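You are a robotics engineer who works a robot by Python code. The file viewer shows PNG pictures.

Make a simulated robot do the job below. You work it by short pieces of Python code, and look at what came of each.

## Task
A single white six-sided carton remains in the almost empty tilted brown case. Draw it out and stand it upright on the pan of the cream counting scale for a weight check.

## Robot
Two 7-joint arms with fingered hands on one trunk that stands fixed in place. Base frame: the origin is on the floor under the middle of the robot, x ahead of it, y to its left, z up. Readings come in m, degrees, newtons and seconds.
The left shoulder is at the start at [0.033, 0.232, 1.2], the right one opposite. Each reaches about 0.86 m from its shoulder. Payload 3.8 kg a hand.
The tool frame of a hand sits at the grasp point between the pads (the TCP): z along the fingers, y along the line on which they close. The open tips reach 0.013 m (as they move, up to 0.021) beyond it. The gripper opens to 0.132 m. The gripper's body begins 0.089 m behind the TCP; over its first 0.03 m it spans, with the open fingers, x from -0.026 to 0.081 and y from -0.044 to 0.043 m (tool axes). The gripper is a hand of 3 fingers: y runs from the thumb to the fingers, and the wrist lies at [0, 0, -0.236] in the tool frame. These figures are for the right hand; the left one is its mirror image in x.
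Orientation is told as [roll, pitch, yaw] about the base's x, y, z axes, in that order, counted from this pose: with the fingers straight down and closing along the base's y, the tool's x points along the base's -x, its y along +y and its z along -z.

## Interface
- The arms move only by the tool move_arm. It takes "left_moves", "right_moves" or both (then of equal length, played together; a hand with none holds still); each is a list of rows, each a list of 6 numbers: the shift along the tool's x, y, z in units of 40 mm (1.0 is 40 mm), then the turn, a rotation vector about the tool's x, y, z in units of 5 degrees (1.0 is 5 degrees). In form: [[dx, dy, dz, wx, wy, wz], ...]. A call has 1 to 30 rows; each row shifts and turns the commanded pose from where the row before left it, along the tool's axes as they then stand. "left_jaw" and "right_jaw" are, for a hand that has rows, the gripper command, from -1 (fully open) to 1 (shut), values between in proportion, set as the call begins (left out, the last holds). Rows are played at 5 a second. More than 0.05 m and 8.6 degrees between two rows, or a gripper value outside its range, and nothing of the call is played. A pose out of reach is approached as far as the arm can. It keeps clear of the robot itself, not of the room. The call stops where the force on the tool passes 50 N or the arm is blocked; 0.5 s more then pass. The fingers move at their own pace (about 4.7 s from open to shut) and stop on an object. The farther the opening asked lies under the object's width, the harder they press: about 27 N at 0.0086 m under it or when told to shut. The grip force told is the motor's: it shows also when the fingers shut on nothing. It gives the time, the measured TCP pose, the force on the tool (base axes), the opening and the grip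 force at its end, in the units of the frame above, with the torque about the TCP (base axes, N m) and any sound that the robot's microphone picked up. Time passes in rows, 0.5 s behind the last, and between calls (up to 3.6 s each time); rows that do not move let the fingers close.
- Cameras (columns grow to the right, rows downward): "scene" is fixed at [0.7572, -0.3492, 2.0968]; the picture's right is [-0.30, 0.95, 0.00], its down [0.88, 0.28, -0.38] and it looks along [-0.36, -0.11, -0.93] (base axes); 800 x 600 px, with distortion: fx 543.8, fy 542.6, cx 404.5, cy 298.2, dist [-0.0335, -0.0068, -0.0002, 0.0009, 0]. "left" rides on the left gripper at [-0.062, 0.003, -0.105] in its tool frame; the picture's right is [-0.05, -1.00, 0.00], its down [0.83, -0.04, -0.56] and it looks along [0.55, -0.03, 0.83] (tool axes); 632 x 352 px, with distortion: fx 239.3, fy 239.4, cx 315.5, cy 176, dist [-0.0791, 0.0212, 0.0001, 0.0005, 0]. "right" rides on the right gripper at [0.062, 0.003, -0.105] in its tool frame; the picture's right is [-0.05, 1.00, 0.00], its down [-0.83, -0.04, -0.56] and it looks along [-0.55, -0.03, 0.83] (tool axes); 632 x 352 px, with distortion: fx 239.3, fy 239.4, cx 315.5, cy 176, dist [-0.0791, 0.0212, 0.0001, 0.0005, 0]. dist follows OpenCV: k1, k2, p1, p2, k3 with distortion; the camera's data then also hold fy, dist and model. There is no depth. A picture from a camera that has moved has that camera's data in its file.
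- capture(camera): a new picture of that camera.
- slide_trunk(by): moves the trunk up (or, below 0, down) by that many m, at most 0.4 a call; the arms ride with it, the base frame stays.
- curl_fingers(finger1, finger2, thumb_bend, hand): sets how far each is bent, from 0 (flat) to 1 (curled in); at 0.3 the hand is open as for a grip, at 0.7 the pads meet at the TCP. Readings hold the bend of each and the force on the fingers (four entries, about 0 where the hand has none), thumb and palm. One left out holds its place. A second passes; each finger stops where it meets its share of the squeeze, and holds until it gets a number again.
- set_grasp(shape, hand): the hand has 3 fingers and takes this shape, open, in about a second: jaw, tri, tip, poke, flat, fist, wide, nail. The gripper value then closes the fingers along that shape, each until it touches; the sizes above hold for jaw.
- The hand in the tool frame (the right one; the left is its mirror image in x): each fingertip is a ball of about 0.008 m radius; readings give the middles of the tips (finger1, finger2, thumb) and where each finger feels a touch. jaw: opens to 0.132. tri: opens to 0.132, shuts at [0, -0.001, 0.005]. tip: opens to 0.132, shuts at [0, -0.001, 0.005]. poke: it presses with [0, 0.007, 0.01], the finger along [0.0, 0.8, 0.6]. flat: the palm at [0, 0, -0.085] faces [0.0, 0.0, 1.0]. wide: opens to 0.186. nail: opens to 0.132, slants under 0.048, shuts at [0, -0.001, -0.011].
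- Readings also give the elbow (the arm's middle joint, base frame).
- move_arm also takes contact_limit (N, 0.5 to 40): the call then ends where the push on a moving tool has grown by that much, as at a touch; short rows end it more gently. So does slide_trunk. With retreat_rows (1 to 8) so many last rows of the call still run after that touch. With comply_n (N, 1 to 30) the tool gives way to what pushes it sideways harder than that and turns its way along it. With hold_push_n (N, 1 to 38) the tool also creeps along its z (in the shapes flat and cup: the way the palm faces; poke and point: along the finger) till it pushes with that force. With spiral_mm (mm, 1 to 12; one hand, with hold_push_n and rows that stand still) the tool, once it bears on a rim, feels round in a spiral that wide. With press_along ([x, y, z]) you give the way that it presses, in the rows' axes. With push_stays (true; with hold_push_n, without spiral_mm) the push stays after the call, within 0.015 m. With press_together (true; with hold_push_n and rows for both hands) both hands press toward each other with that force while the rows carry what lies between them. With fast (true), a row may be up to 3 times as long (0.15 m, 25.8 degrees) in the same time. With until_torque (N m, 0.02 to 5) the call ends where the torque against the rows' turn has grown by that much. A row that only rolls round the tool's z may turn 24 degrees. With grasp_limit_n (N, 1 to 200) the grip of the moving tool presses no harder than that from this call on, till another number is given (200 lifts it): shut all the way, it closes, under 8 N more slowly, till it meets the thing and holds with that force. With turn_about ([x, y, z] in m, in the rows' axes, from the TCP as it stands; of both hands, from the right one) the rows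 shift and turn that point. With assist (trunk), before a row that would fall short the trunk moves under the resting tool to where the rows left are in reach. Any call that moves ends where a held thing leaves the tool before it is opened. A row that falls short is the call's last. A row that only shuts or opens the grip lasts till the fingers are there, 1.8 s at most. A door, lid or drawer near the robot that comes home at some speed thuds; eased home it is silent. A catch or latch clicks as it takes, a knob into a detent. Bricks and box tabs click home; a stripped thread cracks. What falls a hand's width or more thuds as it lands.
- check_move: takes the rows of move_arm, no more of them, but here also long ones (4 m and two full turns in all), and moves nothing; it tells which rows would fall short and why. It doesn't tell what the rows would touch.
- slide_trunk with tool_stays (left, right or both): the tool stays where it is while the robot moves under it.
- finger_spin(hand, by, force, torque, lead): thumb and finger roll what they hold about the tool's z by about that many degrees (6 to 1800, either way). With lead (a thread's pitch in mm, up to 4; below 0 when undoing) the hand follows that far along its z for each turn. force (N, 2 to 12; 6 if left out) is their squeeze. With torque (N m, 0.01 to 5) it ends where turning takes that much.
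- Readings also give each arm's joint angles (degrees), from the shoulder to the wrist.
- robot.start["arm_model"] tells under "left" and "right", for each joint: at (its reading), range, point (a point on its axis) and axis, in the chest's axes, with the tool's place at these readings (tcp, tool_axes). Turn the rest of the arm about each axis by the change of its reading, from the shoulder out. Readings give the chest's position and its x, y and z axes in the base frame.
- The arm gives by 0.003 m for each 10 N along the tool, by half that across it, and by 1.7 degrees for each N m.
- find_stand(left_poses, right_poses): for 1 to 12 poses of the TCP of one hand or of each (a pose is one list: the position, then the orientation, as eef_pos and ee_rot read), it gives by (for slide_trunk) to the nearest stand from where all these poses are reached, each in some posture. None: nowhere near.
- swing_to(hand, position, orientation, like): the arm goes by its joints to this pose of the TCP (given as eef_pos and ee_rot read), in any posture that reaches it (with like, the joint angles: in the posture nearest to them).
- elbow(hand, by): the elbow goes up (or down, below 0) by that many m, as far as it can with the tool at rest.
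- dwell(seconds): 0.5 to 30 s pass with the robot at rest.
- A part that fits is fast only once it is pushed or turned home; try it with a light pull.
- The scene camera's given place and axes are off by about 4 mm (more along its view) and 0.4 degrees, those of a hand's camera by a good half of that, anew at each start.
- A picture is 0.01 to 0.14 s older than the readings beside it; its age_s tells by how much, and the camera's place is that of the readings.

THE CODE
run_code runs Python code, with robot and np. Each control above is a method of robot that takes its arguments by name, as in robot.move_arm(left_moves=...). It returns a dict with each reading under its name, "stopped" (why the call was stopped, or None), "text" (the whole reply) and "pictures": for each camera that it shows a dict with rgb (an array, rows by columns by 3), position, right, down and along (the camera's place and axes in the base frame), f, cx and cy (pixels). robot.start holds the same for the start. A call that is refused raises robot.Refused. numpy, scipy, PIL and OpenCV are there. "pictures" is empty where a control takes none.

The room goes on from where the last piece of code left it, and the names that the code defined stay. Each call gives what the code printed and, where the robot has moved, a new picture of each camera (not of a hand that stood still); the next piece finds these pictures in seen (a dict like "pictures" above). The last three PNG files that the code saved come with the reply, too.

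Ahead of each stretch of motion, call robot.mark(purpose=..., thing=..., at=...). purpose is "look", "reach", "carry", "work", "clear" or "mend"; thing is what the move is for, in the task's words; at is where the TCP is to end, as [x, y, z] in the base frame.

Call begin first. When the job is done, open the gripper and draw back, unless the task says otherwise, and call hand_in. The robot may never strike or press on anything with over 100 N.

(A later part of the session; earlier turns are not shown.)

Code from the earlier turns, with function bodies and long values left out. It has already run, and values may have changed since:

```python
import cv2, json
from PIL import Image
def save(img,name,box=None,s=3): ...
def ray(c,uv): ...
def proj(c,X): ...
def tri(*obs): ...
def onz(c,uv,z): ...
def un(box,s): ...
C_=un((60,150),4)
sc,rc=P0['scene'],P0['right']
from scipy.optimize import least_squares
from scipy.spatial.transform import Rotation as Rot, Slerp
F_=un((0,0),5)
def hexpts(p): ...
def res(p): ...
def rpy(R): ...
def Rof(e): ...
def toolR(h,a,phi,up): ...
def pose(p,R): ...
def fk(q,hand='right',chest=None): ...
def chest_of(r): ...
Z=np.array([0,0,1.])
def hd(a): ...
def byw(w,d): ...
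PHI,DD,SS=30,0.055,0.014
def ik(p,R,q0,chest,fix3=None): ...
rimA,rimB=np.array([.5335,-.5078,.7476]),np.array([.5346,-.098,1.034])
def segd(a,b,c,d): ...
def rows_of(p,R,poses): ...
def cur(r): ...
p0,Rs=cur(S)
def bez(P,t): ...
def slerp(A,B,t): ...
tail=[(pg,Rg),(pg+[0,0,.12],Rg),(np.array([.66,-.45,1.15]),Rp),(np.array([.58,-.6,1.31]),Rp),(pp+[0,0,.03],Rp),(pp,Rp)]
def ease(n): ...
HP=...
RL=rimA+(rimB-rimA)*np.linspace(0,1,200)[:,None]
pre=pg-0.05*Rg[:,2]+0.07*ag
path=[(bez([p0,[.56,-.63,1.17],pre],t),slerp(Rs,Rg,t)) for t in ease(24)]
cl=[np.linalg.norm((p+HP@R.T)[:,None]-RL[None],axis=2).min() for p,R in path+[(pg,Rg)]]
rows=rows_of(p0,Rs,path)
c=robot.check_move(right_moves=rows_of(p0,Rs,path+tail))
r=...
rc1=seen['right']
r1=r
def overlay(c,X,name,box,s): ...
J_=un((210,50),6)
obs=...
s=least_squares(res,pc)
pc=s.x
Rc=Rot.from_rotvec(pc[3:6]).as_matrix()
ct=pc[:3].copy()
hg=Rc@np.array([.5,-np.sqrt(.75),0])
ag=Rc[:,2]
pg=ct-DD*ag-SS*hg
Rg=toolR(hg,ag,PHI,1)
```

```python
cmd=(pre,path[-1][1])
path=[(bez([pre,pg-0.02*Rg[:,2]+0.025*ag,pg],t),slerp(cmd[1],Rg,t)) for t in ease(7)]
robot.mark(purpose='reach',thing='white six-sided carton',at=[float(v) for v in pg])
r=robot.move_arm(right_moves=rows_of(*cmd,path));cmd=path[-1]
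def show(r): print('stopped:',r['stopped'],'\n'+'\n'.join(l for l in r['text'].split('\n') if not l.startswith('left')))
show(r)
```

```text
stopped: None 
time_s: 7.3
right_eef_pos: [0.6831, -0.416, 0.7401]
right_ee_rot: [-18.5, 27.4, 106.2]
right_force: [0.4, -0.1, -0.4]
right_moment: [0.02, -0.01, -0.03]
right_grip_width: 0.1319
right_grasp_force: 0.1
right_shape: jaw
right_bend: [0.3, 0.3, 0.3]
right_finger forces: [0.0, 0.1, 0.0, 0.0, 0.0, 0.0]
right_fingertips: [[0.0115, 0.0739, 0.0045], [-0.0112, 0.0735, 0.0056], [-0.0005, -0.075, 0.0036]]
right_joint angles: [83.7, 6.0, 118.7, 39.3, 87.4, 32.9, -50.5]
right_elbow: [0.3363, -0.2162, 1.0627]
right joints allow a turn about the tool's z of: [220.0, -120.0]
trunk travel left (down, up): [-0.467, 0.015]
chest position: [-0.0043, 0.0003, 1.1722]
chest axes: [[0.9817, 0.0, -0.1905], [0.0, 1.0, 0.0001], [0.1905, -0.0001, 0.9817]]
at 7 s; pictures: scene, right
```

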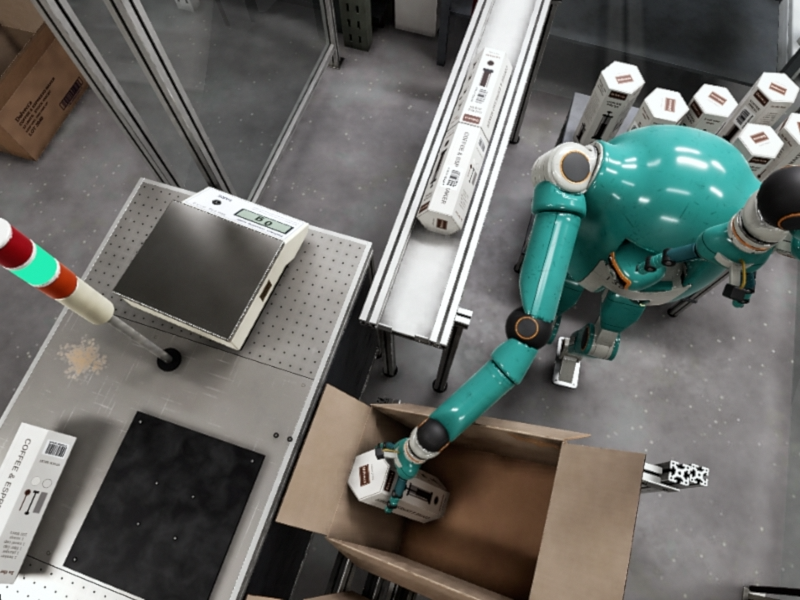

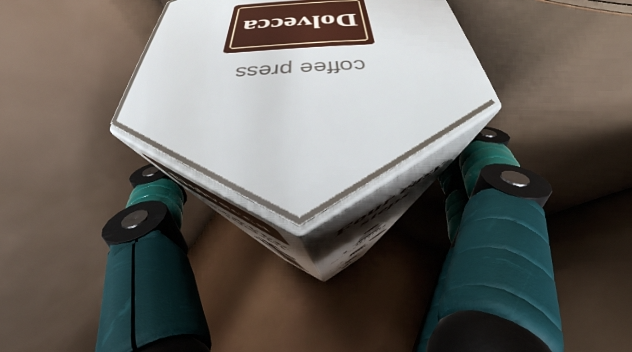

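```python
rc2=seen['right']
r=robot.move_arm(right_moves=[[0]*6],right_jaw=1,grasp_limit_n=25);show(r)
```

```text
stopped: None 
time_s: 9.4
right_eef_pos: [0.683, -0.4168, 0.7398]
right_ee_rot: [-18.6, 27.4, 106.3]
right_force: [1.3, -0.5, -0.4]
right_mean force: [0.31, -0.12, -0.11]
right_moment: [-0.05, 0.0, 0.05]
right_grip_width: 0.1001
right_grasp_force: 25.2
right_shape: jaw
right_bend: [0.4, 0.4, 0.4]
right_finger forces: [12.3, 12.3, 0.0, 0.0, 25.6, 0.0]
right_fingertips: [[0.0117, 0.0579, 0.0056], [-0.012, 0.0579, 0.0051], [0.0006, -0.0588, 0.0055]]
right_touch: [[0.0108, 0.0531, 0.0052], [-0.0117, 0.0531, 0.0054], [-0.0005, -0.0521, 0.0039]]
right_joint angles: [83.9, 5.9, 118.8, 39.6, 87.4, 32.9, -50.8]
right_elbow: [0.3363, -0.2162, 1.0627]
right joints allow a turn about the tool's z of: [220.0, -120.0]
trunk travel left (down, up): [-0.467, 0.015]
chest position: [-0.0042, 0.0003, 1.1722]
chest axes: [[0.9817, 0.0, -0.1907], [0.0, 1.0, 0.0001], [0.1907, 0.0, 0.9817]]
at 9 s; pictures: scene, right
```

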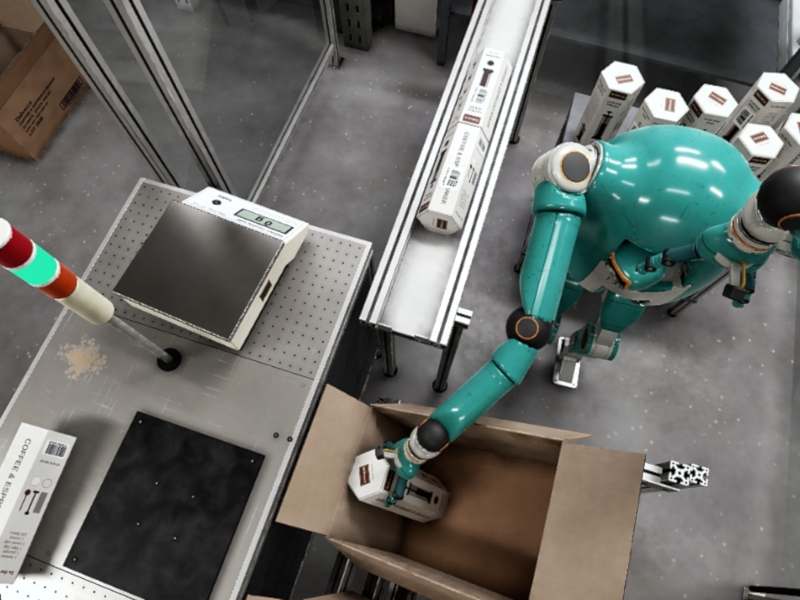

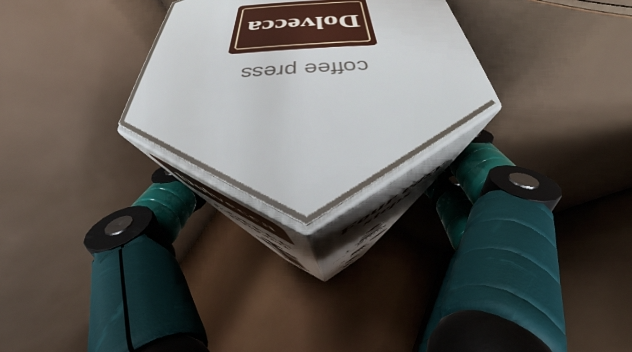

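```python
rc3=seen['right'];r3=r
from scipy.interpolate import CubicSpline, PchipInterpolator
pt,Rt=cur(r3)
Xt=(hexpts(pc)-pt)@Rt   # carton corners in tool frame
Xt=np.vstack([Xt[:6]+(Xt[6:]-Xt[:6])*t for t in np.linspace(0,1,8)])
Rp=toolR(hd(-62),Z,PHI,1);goal=np.array([.395,-.903]);pp=np.array([*goal,1.0355+pc[7]-DD])-SS*hd(-62)
W=np.array([pg,pg+[0,-.012,.10],[.68,-.44,.98],[.66,-.475,1.14],[.60,-.57,1.27],[.50,-.73,1.315],pp+[0,0,.035]])
sl=np.r_[0,np.cumsum(np.linalg.norm(np.diff(W,axis=0),axis=1))];sp=CubicSpline(sl,W,bc_type='natural')
rt=PchipInterpolator(sl,[0,.10,.48,.88,1,1,1])
def at(s): return sp(s),slerp(Rg,Rp,float(rt(s)))
pa=[at(s) for s in ease(7)*sl[1]];pb=[at(s) for s in sl[1]+ease(28)*(sl[-1]-sl[1])]
for p,R in pa+pb:
    X=p+Xt@R.T;Cc=(X-ct)@Rc
    m=Cc[:,2]<0.18;m2=Cc[:,2]<0.02;m3=X[:,1]<-.6;m4=X[:,1]<-.75
    print(p.round(3),'wall',(Cc[m,1].min()+.0537).round(3) if m.any() else None,'side',(X[m2,0].min()-.534).round(3) if m2.any() else None,'table',(X[m3,2].min()-.9).round(3) if m3.any() else None,'pan',(X[m4,2].min()-1.036).round(3) if m4.any() else None)
print(robot.check_move(right_moves=rows_of(*cmd,pa[-1:]+pb+[(pp-[0,0,.005],Rp)]))['text'])
```

```text
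[ 0.685 -0.416  0.751] wall 0.006 side 0.097 table None pan None
[ 0.685 -0.418  0.765] wall 0.012 side 0.098 table None pan None
[ 0.685 -0.42   0.783] wall 0.018 side 0.098 table None pan None
[ 0.685 -0.423  0.802] wall 0.024 side 0.098 table None pan None
[ 0.685 -0.425  0.82 ] wall 0.03 side 0.098 table None pan None
[ 0.685 -0.426  0.834] wall 0.034 side 0.098 table None pan None
[ 0.685 -0.427  0.843] wall 0.037 side 0.097 table None pan None
[ 0.685 -0.428  0.854] wall 0.04 side 0.097 table None pan None
[ 0.684 -0.43   0.87 ] wall 0.043 side 0.097 table None pan None
[ 0.684 -0.431  0.889] wall 0.046 side 0.097 table None pan None
[ 0.683 -0.434  0.913] wall 0.049 side 0.096 table None pan None
[ 0.682 -0.436  0.939] wall 0.051 side 0.095 table None pan None
[ 0.681 -0.439  0.969] wall 0.055 side 0.094 table None pan None
[ 0.679 -0.443  1.001] wall 0.06 side 0.092 table None pan None
[ 0.676 -0.448  1.036] wall 0.064 side 0.09 table None pan None
[ 0.672 -0.454  1.072] wall 0.068 side 0.118 table None pan None
[ 0.667 -0.464  1.109] wall 0.072 side None table None pan None
[ 0.659 -0.477  1.145] wall 0.077 side None table None pan None
[ 0.648 -0.495  1.181] wall 0.124 side None table None pan None
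[ 0.634 -0.516  1.215] wall None side None table None pan None
[ 0.618 -0.541  1.245] wall None side None table 0.124 pan None
[ 0.6  -0.57  1.27] wall None side None table 0.149 pan None
[ 0.581 -0.601  1.288] wall None side None table 0.168 pan None
[ 0.56  -0.634  1.302] wall None side None table 0.181 pan None
[ 0.54  -0.668  1.31 ] wall None side None table 0.189 pan None
[ 0.519 -0.701  1.314] wall None side None table 0.193 pan 0.058
[ 0.499 -0.732  1.315] wall None side None table 0.194 pan 0.059
[ 0.479 -0.761  1.314] wall None side None table 0.193 pan 0.057
[ 0.461 -0.788  1.311] wall None side None table 0.191 pan 0.055
[ 0.444 -0.812  1.308] wall None side None table 0.187 pan 0.051
[ 0.429 -0.834  1.304] wall None side None table 0.183 pan 0.047
[ 0.415 -0.853  1.3  ] wall None side None table 0.18 pan 0.044
[ 0.404 -0.869  1.297] wall None side None table 0.176 pan 0.04
[ 0.395 -0.881  1.294] wall None side None table 0.174 pan 0.038
[ 0.388 -0.891  1.292] wall None side None table 0.172 pan 0.036
every row is in reach
right fingertips at the last pose, as now bent (base frame): [[0.341, -0.927, 1.259], [0.336, -0.917, 1.238], [0.442, -0.867, 1.249]]
at 9 s; pictures: scene
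```

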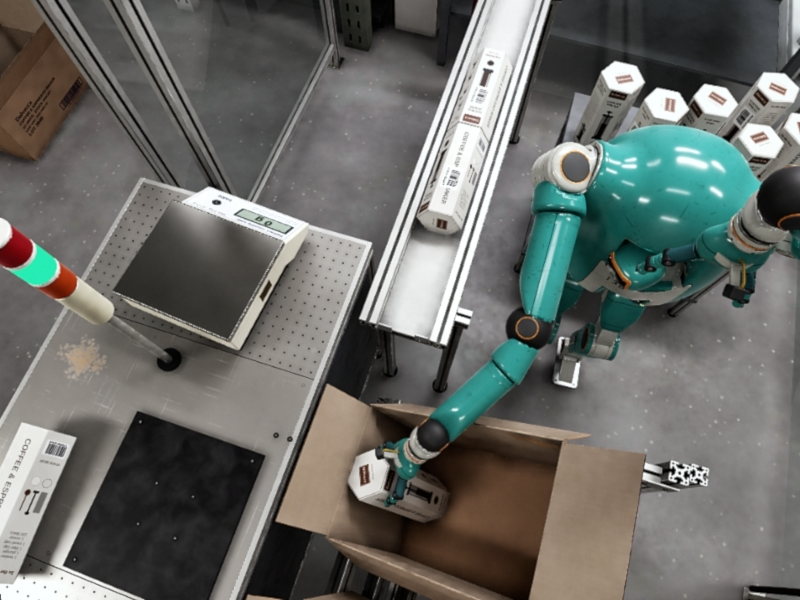

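```python
robot.mark(purpose='carry',thing='white six-sided carton',at=[float(v) for v in pp])
r=robot.move_arm(right_moves=rows_of(*cmd,pa));cmd=pa[-1];show(r)
```

```text
stopped: None 
time_s: 11.2
right_eef_pos: [0.6838, -0.4299, 0.8422]
right_ee_rot: [-17.8, 31.1, 106.8]
right_force: [-0.3, 0.3, -3.8]
right_moment: [-0.16, 0.06, 0.01]
right_grip_width: 0.0996
right_grasp_force: 24.8
right_shape: jaw
right_bend: [0.4, 0.4, 0.4]
right_finger forces: [13.2, 13.4, 0.0, 0.0, 25.2, 0.1]
right_fingertips: [[0.0117, 0.0579, 0.0056], [-0.012, 0.0579, 0.0051], [0.0006, -0.0588, 0.0055]]
right_touch: [[0.0111, 0.0535, 0.0048], [-0.012, 0.0533, 0.0053], [0.0004, -0.053, 0.0036]]
right_joint angles: [96.1, 1.5, 119.5, 57.7, 91.0, 37.3, -64.1]
right_elbow: [0.3479, -0.1712, 1.1259]
right joints allow a turn about the tool's z of: [230.0, -110.0]
trunk travel left (down, up): [-0.467, 0.015]
chest position: [-0.0039, 0.0002, 1.1721]
chest axes: [[0.9816, 0.0, -0.191], [0.0, 1.0, 0.0002], [0.191, -0.0002, 0.9816]]
at 11 s; pictures: scene, right
```

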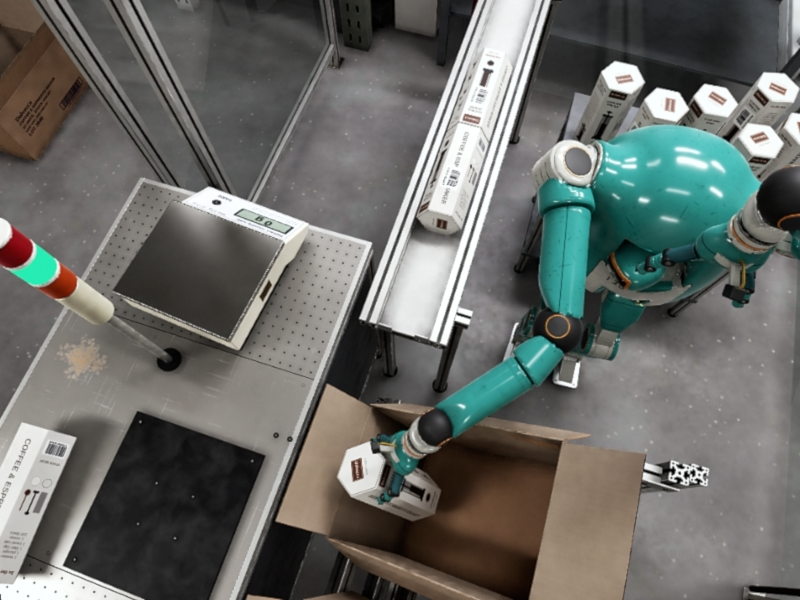

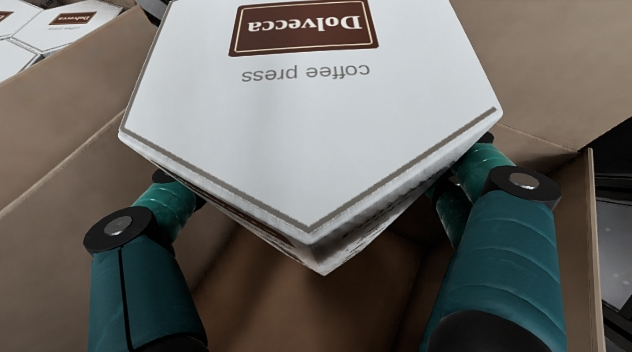

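```python
rows=rows_of(*cmd,pb)
c=robot.check_move(right_moves=rows);print(c['text'])
if 'every row is in reach' in c['text']:
    r=robot.move_arm(right_moves=rows);cmd=pb[-1];show(r);print(cmd[0],rpy(cmd[1]))
```

```text
every row is in reach
right fingertips at the last pose, as now bent (base frame): [[0.341, -0.927, 1.299], [0.335, -0.917, 1.278], [0.442, -0.867, 1.289]]
stopped: None 
time_s: 18.0
right_eef_pos: [0.3909, -0.8903, 1.2896]
right_ee_rot: [-0.4, 60.0, 117.8]
right_force: [-0.3, -0.4, -4.9]
right_moment: [0.08, 0.04, -0.02]
right_grip_width: 0.0996
right_grasp_force: 24.8
right_shape: jaw
right_bend: [0.4, 0.4, 0.4]
right_finger forces: [12.8, 12.9, 0.0, 0.1, 25.6, 0.0]
right_fingertips: [[0.0117, 0.0579, 0.0056], [-0.012, 0.0579, 0.0051], [0.0001, -0.0586, 0.0042]]
right_touch: [[0.01, 0.0533, 0.0053], [-0.0124, 0.0527, 0.005], [0.0002, -0.0527, 0.0037]]
right_joint angles: [128.8, 58.9, 101.5, 52.9, 86.6, 43.6, -126.0]
right_elbow: [0.2497, -0.4177, 1.3584]
right joints allow a turn about the tool's z of: [290.0, -50.0]
trunk travel left (down, up): [-0.467, 0.015]
chest position: [-0.0039, 0.0, 1.172]
chest axes: [[0.9815, 0.0, -0.1917], [0.0, 1.0, 0.0003], [0.1917, -0.0003, 0.9815]]
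[ 0.3884 -0.8906  1.2922] [  0.  60. 118.]
at 18 s; pictures: scene, right
```

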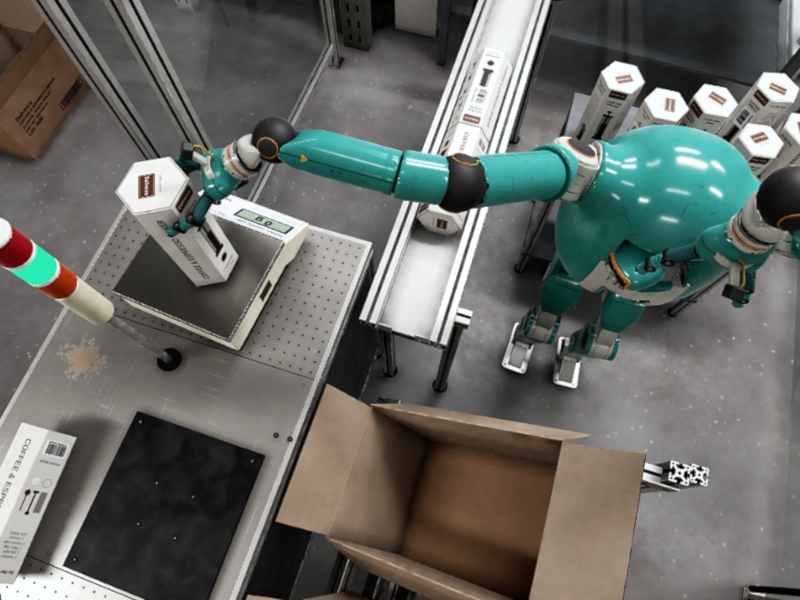

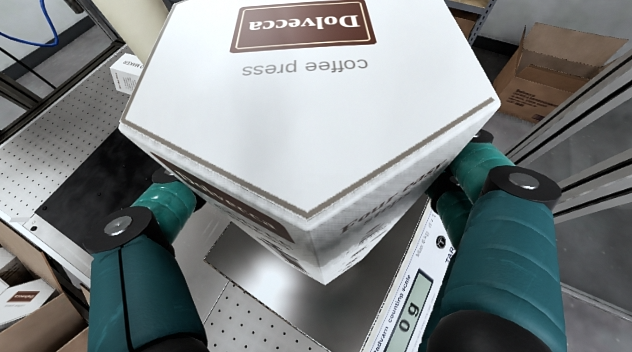

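```python
rc4,sc4=seen['right'],seen['scene'];r4=r
p4,R4=cur(r4);X4=p4+np.vstack([Xt[:6],Xt[-6:]])@R4.T;print(X4)
overlay(rc4,X4,'a.png',(100,0,520,300),3)
overlay(sc4,X4,'b.png',(100,135,290,345),6)
```

```text
[[ 0.3666 -0.9524  1.3457]
 [ 0.3371 -0.8979  1.3456]
 [ 0.3696 -0.8451  1.3457]
 [ 0.4315 -0.8469  1.346 ]
 [ 0.461  -0.9014  1.3462]
 [ 0.4286 -0.9542  1.346 ]
 [ 0.3679 -0.9526  1.0691]
 [ 0.3385 -0.898   1.0689]
 [ 0.3709 -0.8453  1.069 ]
 [ 0.4329 -0.847   1.0693]
 [ 0.4624 -0.9015  1.0695]
 [ 0.4299 -0.9543  1.0694]]
at 18 s; pictures: a.png, b.png
```

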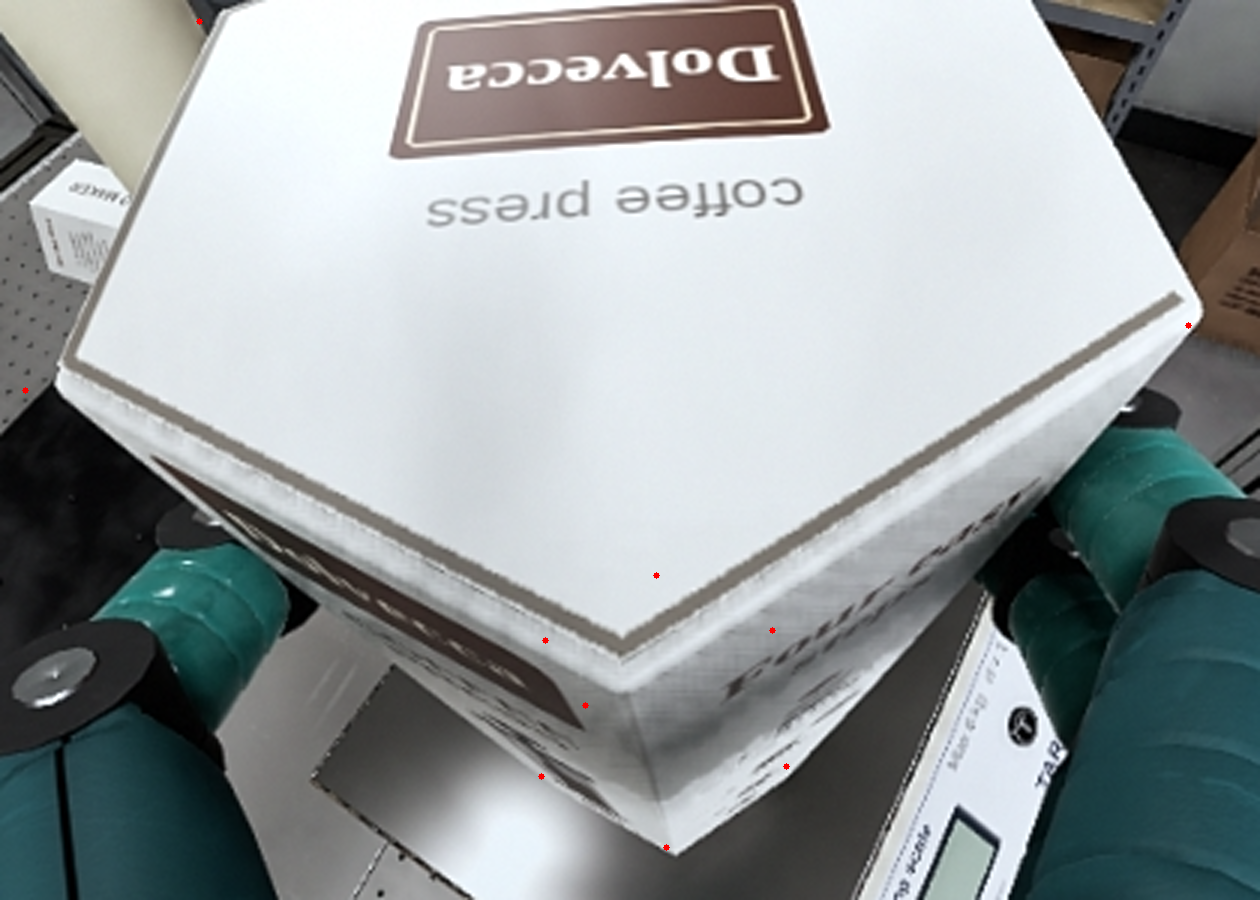

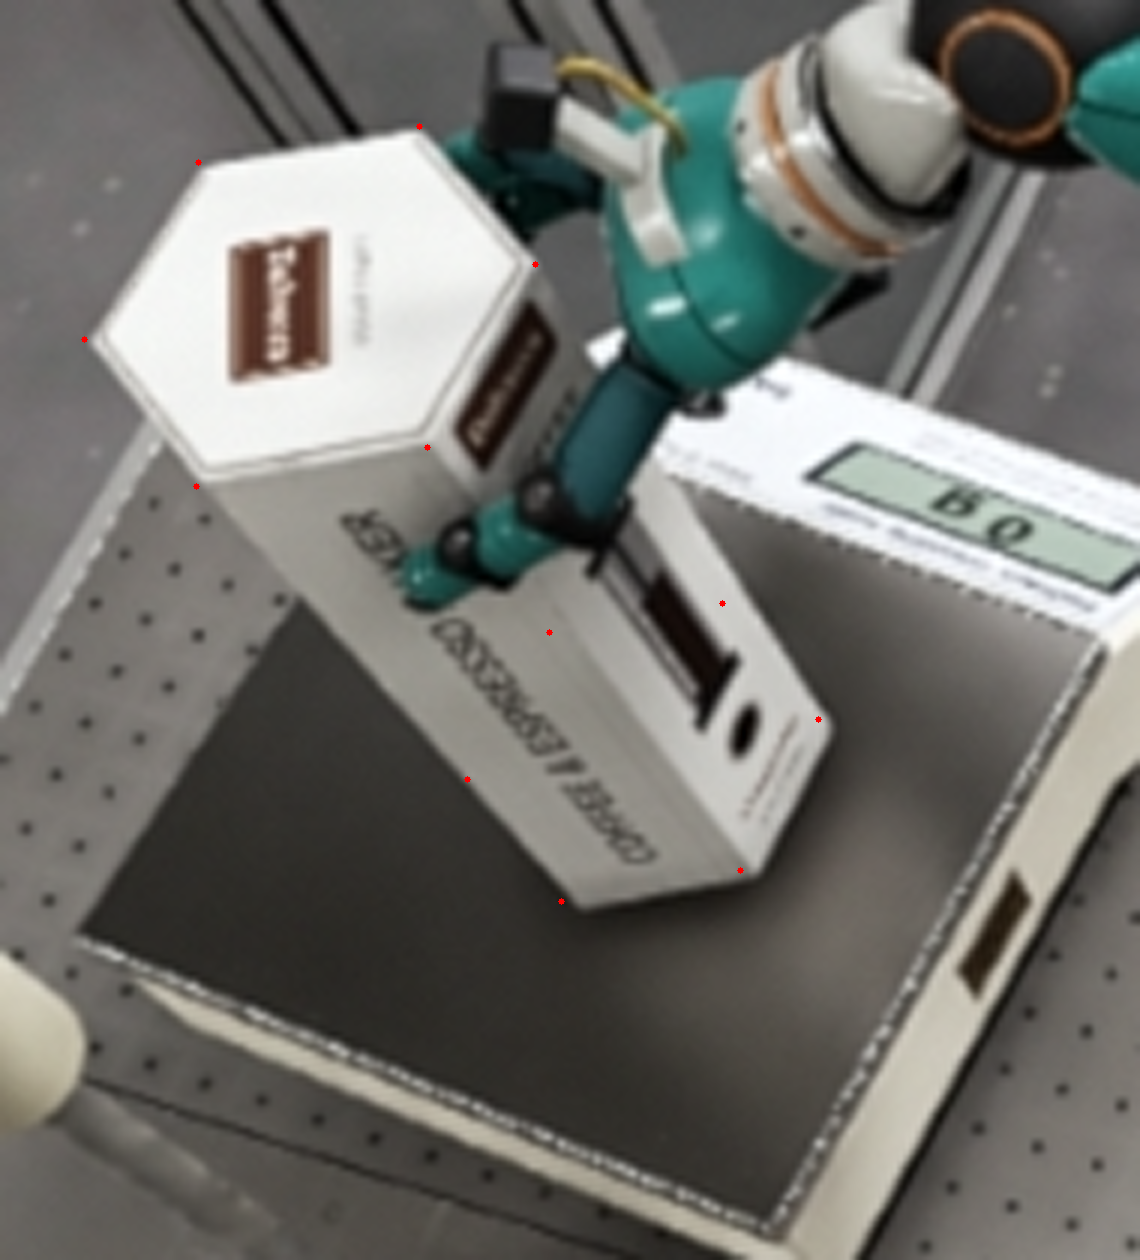

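```python
dz=np.cumsum([.005]*5+[.002]+[.0012]*15)
pd=[(cmd[0]-[0,0,d],cmd[1]) for d in dz]
r=robot.move_arm(right_moves=rows_of(*cmd,pd),contact_limit=4);show(r)
```

```text
stopped: stopped in row 6 (right hand): the force on the tool changed by as much as was asked; the commanded pose now lies on the row's line, as far along as the tool got 
time_s: 19.7
right_eef_pos: [0.3888, -0.8901, 1.2745]
right_ee_rot: [-0.6, 60.0, 117.6]
right_force: [0.5, -0.4, -3.3]
right_moment: [0.08, 0.02, 0.04]
right_grip_width: 0.0994
right_grasp_force: 25.2
right_shape: jaw
right_bend: [0.4, 0.4, 0.4]
right_finger forces: [12.5, 12.7, 0.1, 0.0, 25.6, 0.1]
right_fingertips: [[0.0117, 0.0579, 0.0056], [-0.012, 0.0579, 0.0051], [0.0001, -0.0586, 0.0042]]
right_touch: [[0.0105, 0.0531, 0.0053], [-0.0114, 0.0531, 0.0052], [0.0003, -0.053, 0.0038]]
right_joint angles: [128.3, 58.1, 103.5, 56.1, 88.6, 41.8, -129.5]
right_elbow: [0.2523, -0.4166, 1.3566]
right joints allow a turn about the tool's z of: [300.0, -40.0]
trunk travel left (down, up): [-0.467, 0.015]
chest position: [-0.0041, 0.0004, 1.1719]
chest axes: [[0.9815, 0.0, -0.1916], [0.0, 1.0, 0.0], [0.1916, 0.0, 0.9815]]
stopped in row 6 (right hand): the force on the tool changed by as much as was asked; the commanded pose now lies on the row's line, as far along as the tool got
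at 20 s; pictures: scene, right
```

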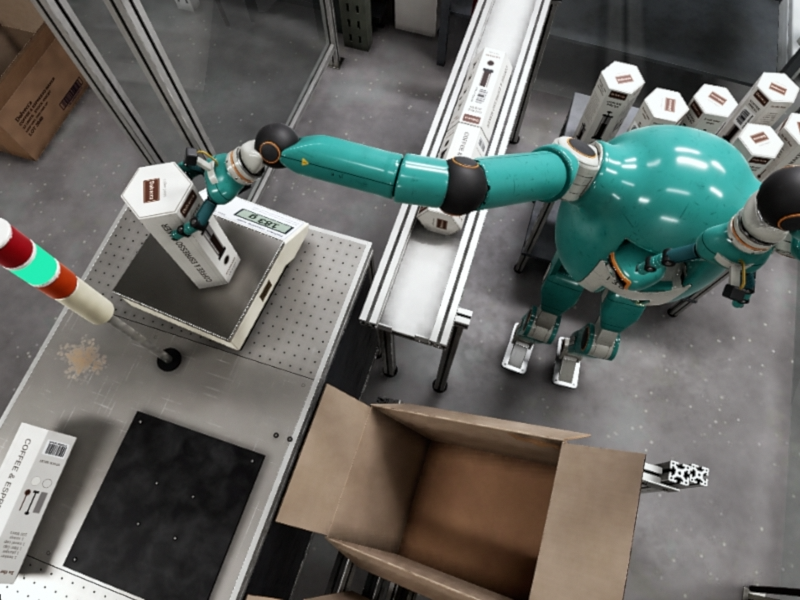

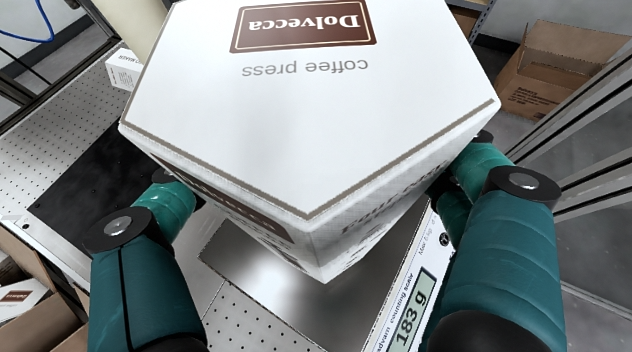

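```python
rc5,sc5=seen['right'],seen['scene'];r5=r
K_=un((100,0),3);L_=un((100,135),6)
ob4=[(sc4,0,L_(421,128)),(sc4,1,L_(421,128)),(sc4,2,L_(535,264)),(sc4,3,L_(432,447)),(sc4,4,L_(203,484)),(sc4,5,L_(90,342))]
ob4[0]=(sc4,0,L_(204,165))
ob4+=[(sc4,8,L_(835,727)),(sc4,9,L_(757,880)),(sc4,10,L_(580,911)),(rc4,1,K_(1204,318)),(rc4,2,K_(622,692)),(rc4,3,K_(52,382)),(rc4,7,K_(795,772)),(rc4,8,K_(676,857))]
def res4(p):
    X=hexpts(p);return np.concatenate([proj(c,X[i])[0]-uv for c,i,uv in ob4])
s=least_squares(res4,[.399,-.9,1.346,0,0,0,.062,.277]);print(s.x,np.degrees(s.x[3:6]),s.fun.round(1));print(hexpts(s.x)[6:])
print('pan corner',tri((sc,C_(675,760)),(rc,F_(645,958)),(rc4,K_(313,778))))
print(tri((sc,C_(675,760)),(rc4,K_(313,778))),tri((rc,F_(645,958)),(rc4,K_(313,778))))
save(sc5['rgb'],'b.png',(100,135,320,360),5)
```

```text
[ 0.3977 -0.9015  1.3449  0.0098  0.0034 -0.0235  0.0621  0.2877] [ 0.5622  0.1975 -1.347 ] [-1.4 -1.  -1.  -1.2 -0.5 -1.  -1.2 -0.8 -1.3 -0.1 -1.1 -0.7 -0.1 -0.4
  0.2 -0.7  0.3 -0.5  0.2 -0.1 -0.7 -0.2  0.5  1.6 -1.6  1.  -0.6 -0.8]
[[ 0.3644 -0.9517  1.0568]
 [ 0.3347 -0.8972  1.0574]
 [ 0.367  -0.8442  1.0578]
 [ 0.4291 -0.8457  1.0576]
 [ 0.4588 -0.9002  1.0569]
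 [ 0.4265 -0.9532  1.0565]]
pan corner (array([ 0.5412, -0.7956,  1.0382]), [0.0019, 0.0025, 0.0011])
(array([ 0.5425, -0.7948,  1.037 ]), [0.0005, 0.0005]) (array([ 0.5389, -0.7951,  1.0409]), [0.0011, 0.0011])
at 20 s; pictures: b.png
```

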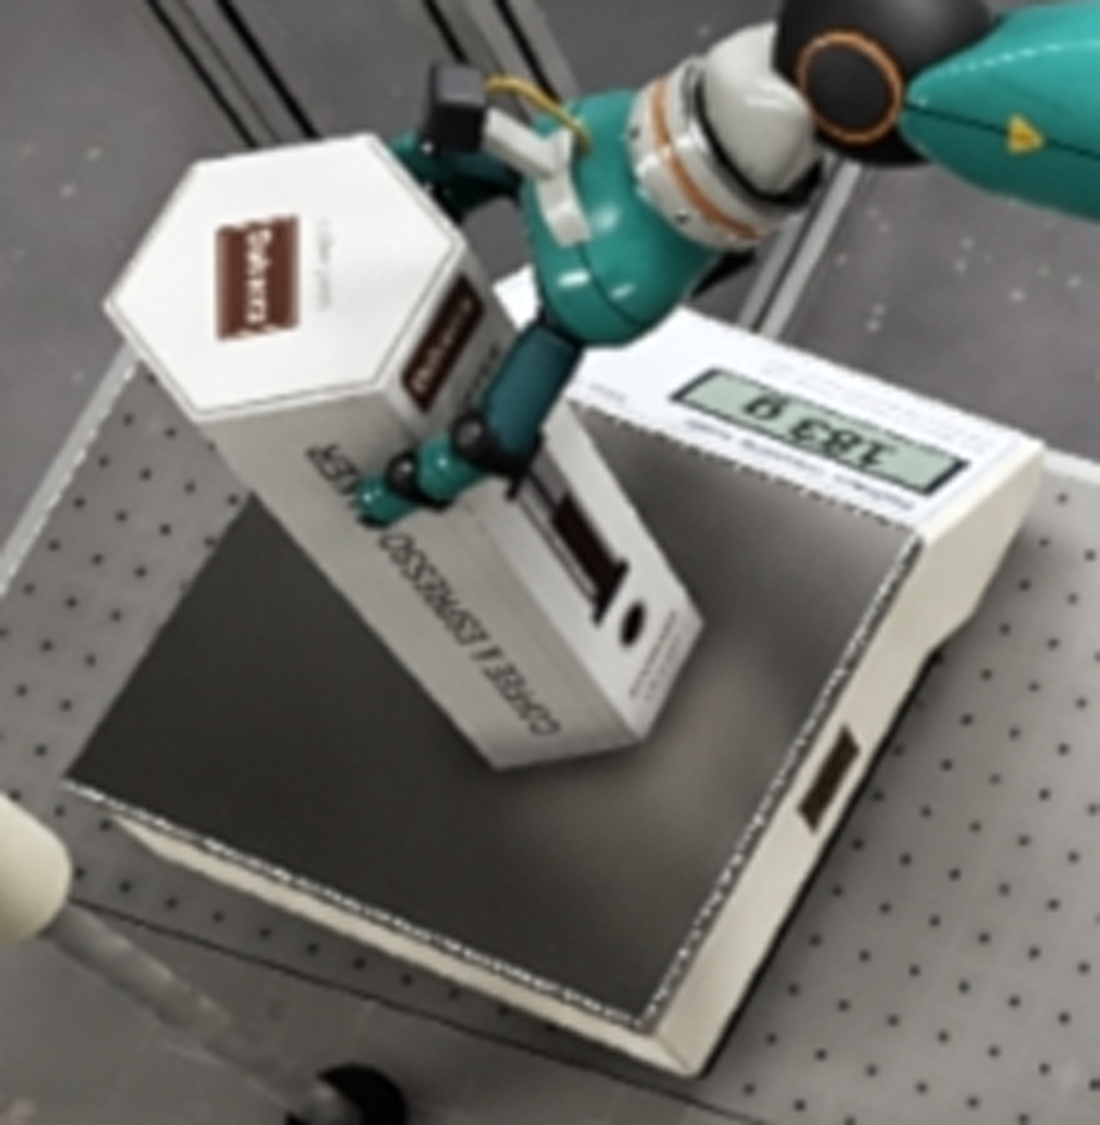

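```python
p5,R5=cur(r5);back=p5-0.14*R5[:,2]
robot.mark(purpose='clear',thing='white six-sided carton',at=[float(v) for v in back])
r=robot.move_arm(right_moves=[[0]*6],right_jaw=-1);show(r)
rowsb=rows_of(p5,R5,[(p5+(back-p5)*t,R5) for t in ease(7)])
print(robot.check_move(right_moves=rowsb)['text'])
```

```text
stopped: None 
time_s: 21.7
right_eef_pos: [0.387, -0.8922, 1.2729]
right_ee_rot: [-0.5, 60.1, 117.7]
right_force: [0.6, 0.5, 0.2]
right_mean force: [0.05, 0.26, -0.55]
right_moment: [-0.02, -0.02, -0.03]
right_grip_width: 0.132
right_grasp_force: 0.0
right_shape: jaw
right_bend: [0.3, 0.3, 0.3]
right_finger forces: [0.1, 0.1, 0.1, 0.0, 0.1, 0.0]
right_fingertips: [[0.0115, 0.0744, 0.0048], [-0.0125, 0.0736, 0.0051], [-0.0002, -0.0753, 0.0036]]
right_joint angles: [128.2, 58.3, 103.6, 55.9, 88.7, 41.6, -129.6]
right_elbow: [0.2525, -0.4159, 1.3568]
right joints allow a turn about the tool's z of: [300.0, -40.0]
trunk travel left (down, up): [-0.467, 0.015]
chest position: [-0.0042, 0.0004, 1.172]
chest axes: [[0.9815, 0.0, -0.1914], [0.0, 1.0, 0.0], [0.1914, 0.0, 0.9815]]
every row is in reach
right fingertips at the last pose, as now bent (base frame): [[0.27, -0.828, 1.351], [0.265, -0.817, 1.33], [0.399, -0.752, 1.341]]
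at 22 s; pictures: scene, right
```

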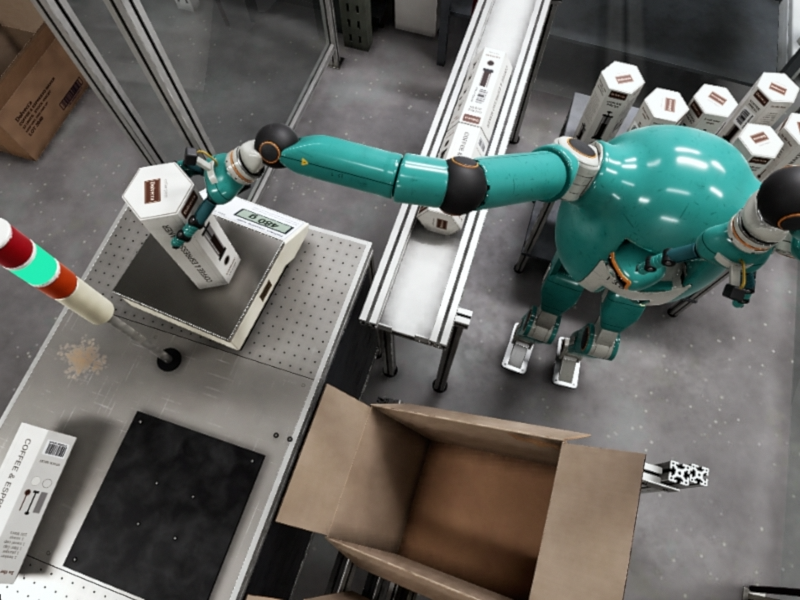

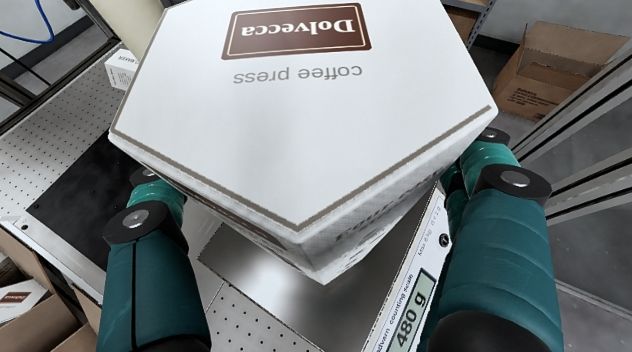

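```python
back=p5-0.16*R5[:,2]
rowsb=rows_of(p5,R5,[(p5+(back-p5)*t,R5) for t in ease(8)])
c=robot.check_move(right_moves=rowsb);print(c['text'])
if 'every row is in reach' in c['text']:
    robot.mark(purpose='clear',thing='white six-sided carton',at=[float(v) for v in back])
    r=robot.move_arm(right_moves=rowsb);show(r)
```

```text
every row is in reach
right fingertips at the last pose, as now bent (base frame): [[0.262, -0.812, 1.361], [0.256, -0.802, 1.34], [0.39, -0.737, 1.351]]
stopped: None 
time_s: 23.7
right_eef_pos: [0.3215, -0.7679, 1.355]
right_ee_rot: [-0.5, 60.1, 117.8]
right_force: [0.2, -0.2, 0.1]
right_moment: [-0.01, 0.0, -0.01]
right_grip_width: 0.132
right_grasp_force: 0.1
right_shape: jaw
right_bend: [0.3, 0.3, 0.3]
right_finger forces: [0.1, 0.0, 0.1, 0.0, 0.0, 0.0]
right_fingertips: [[0.0115, 0.0744, 0.0048], [-0.0125, 0.0736, 0.0051], [-0.0002, -0.0753, 0.0036]]
right_joint angles: [145.5, 36.8, 91.5, 88.6, 88.0, 47.9, -143.3]
right_elbow: [0.2495, -0.2916, 1.4317]
right joints allow a turn about the tool's z of: [310.0, -30.0]
trunk travel left (down, up): [-0.467, 0.015]
chest position: [-0.0042, 0.0005, 1.172]
chest axes: [[0.9815, 0.0, -0.1914], [0.0, 1.0, -0.0001], [0.1914, 0.0001, 0.9815]]
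at 24 s; pictures: scene, right
```

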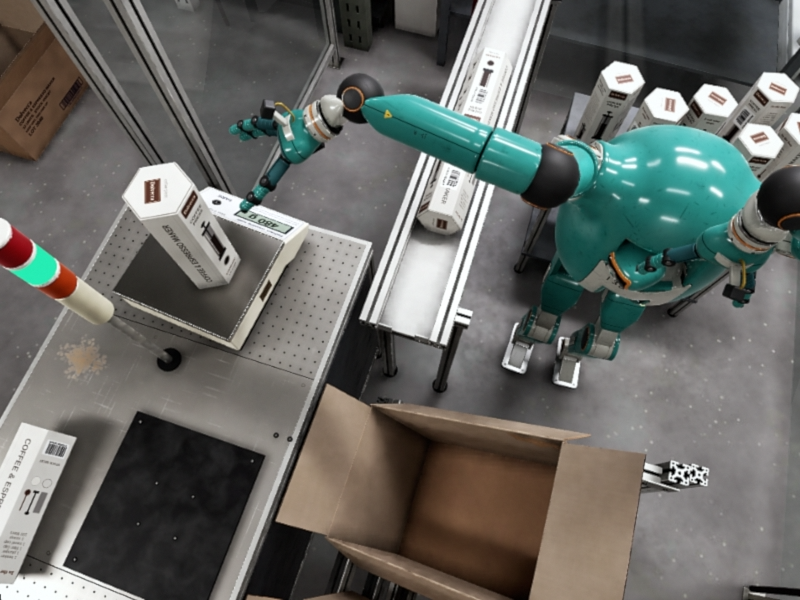

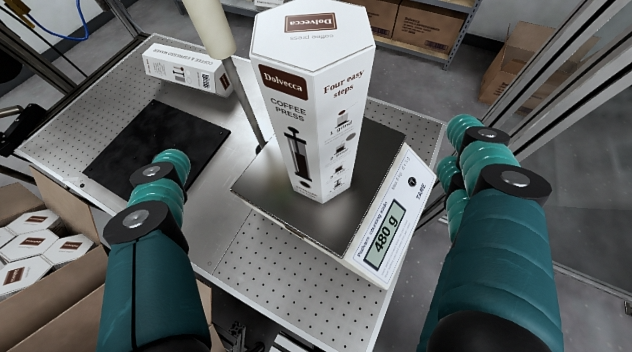

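Request:
hand_in()

```text
Handed in.
```

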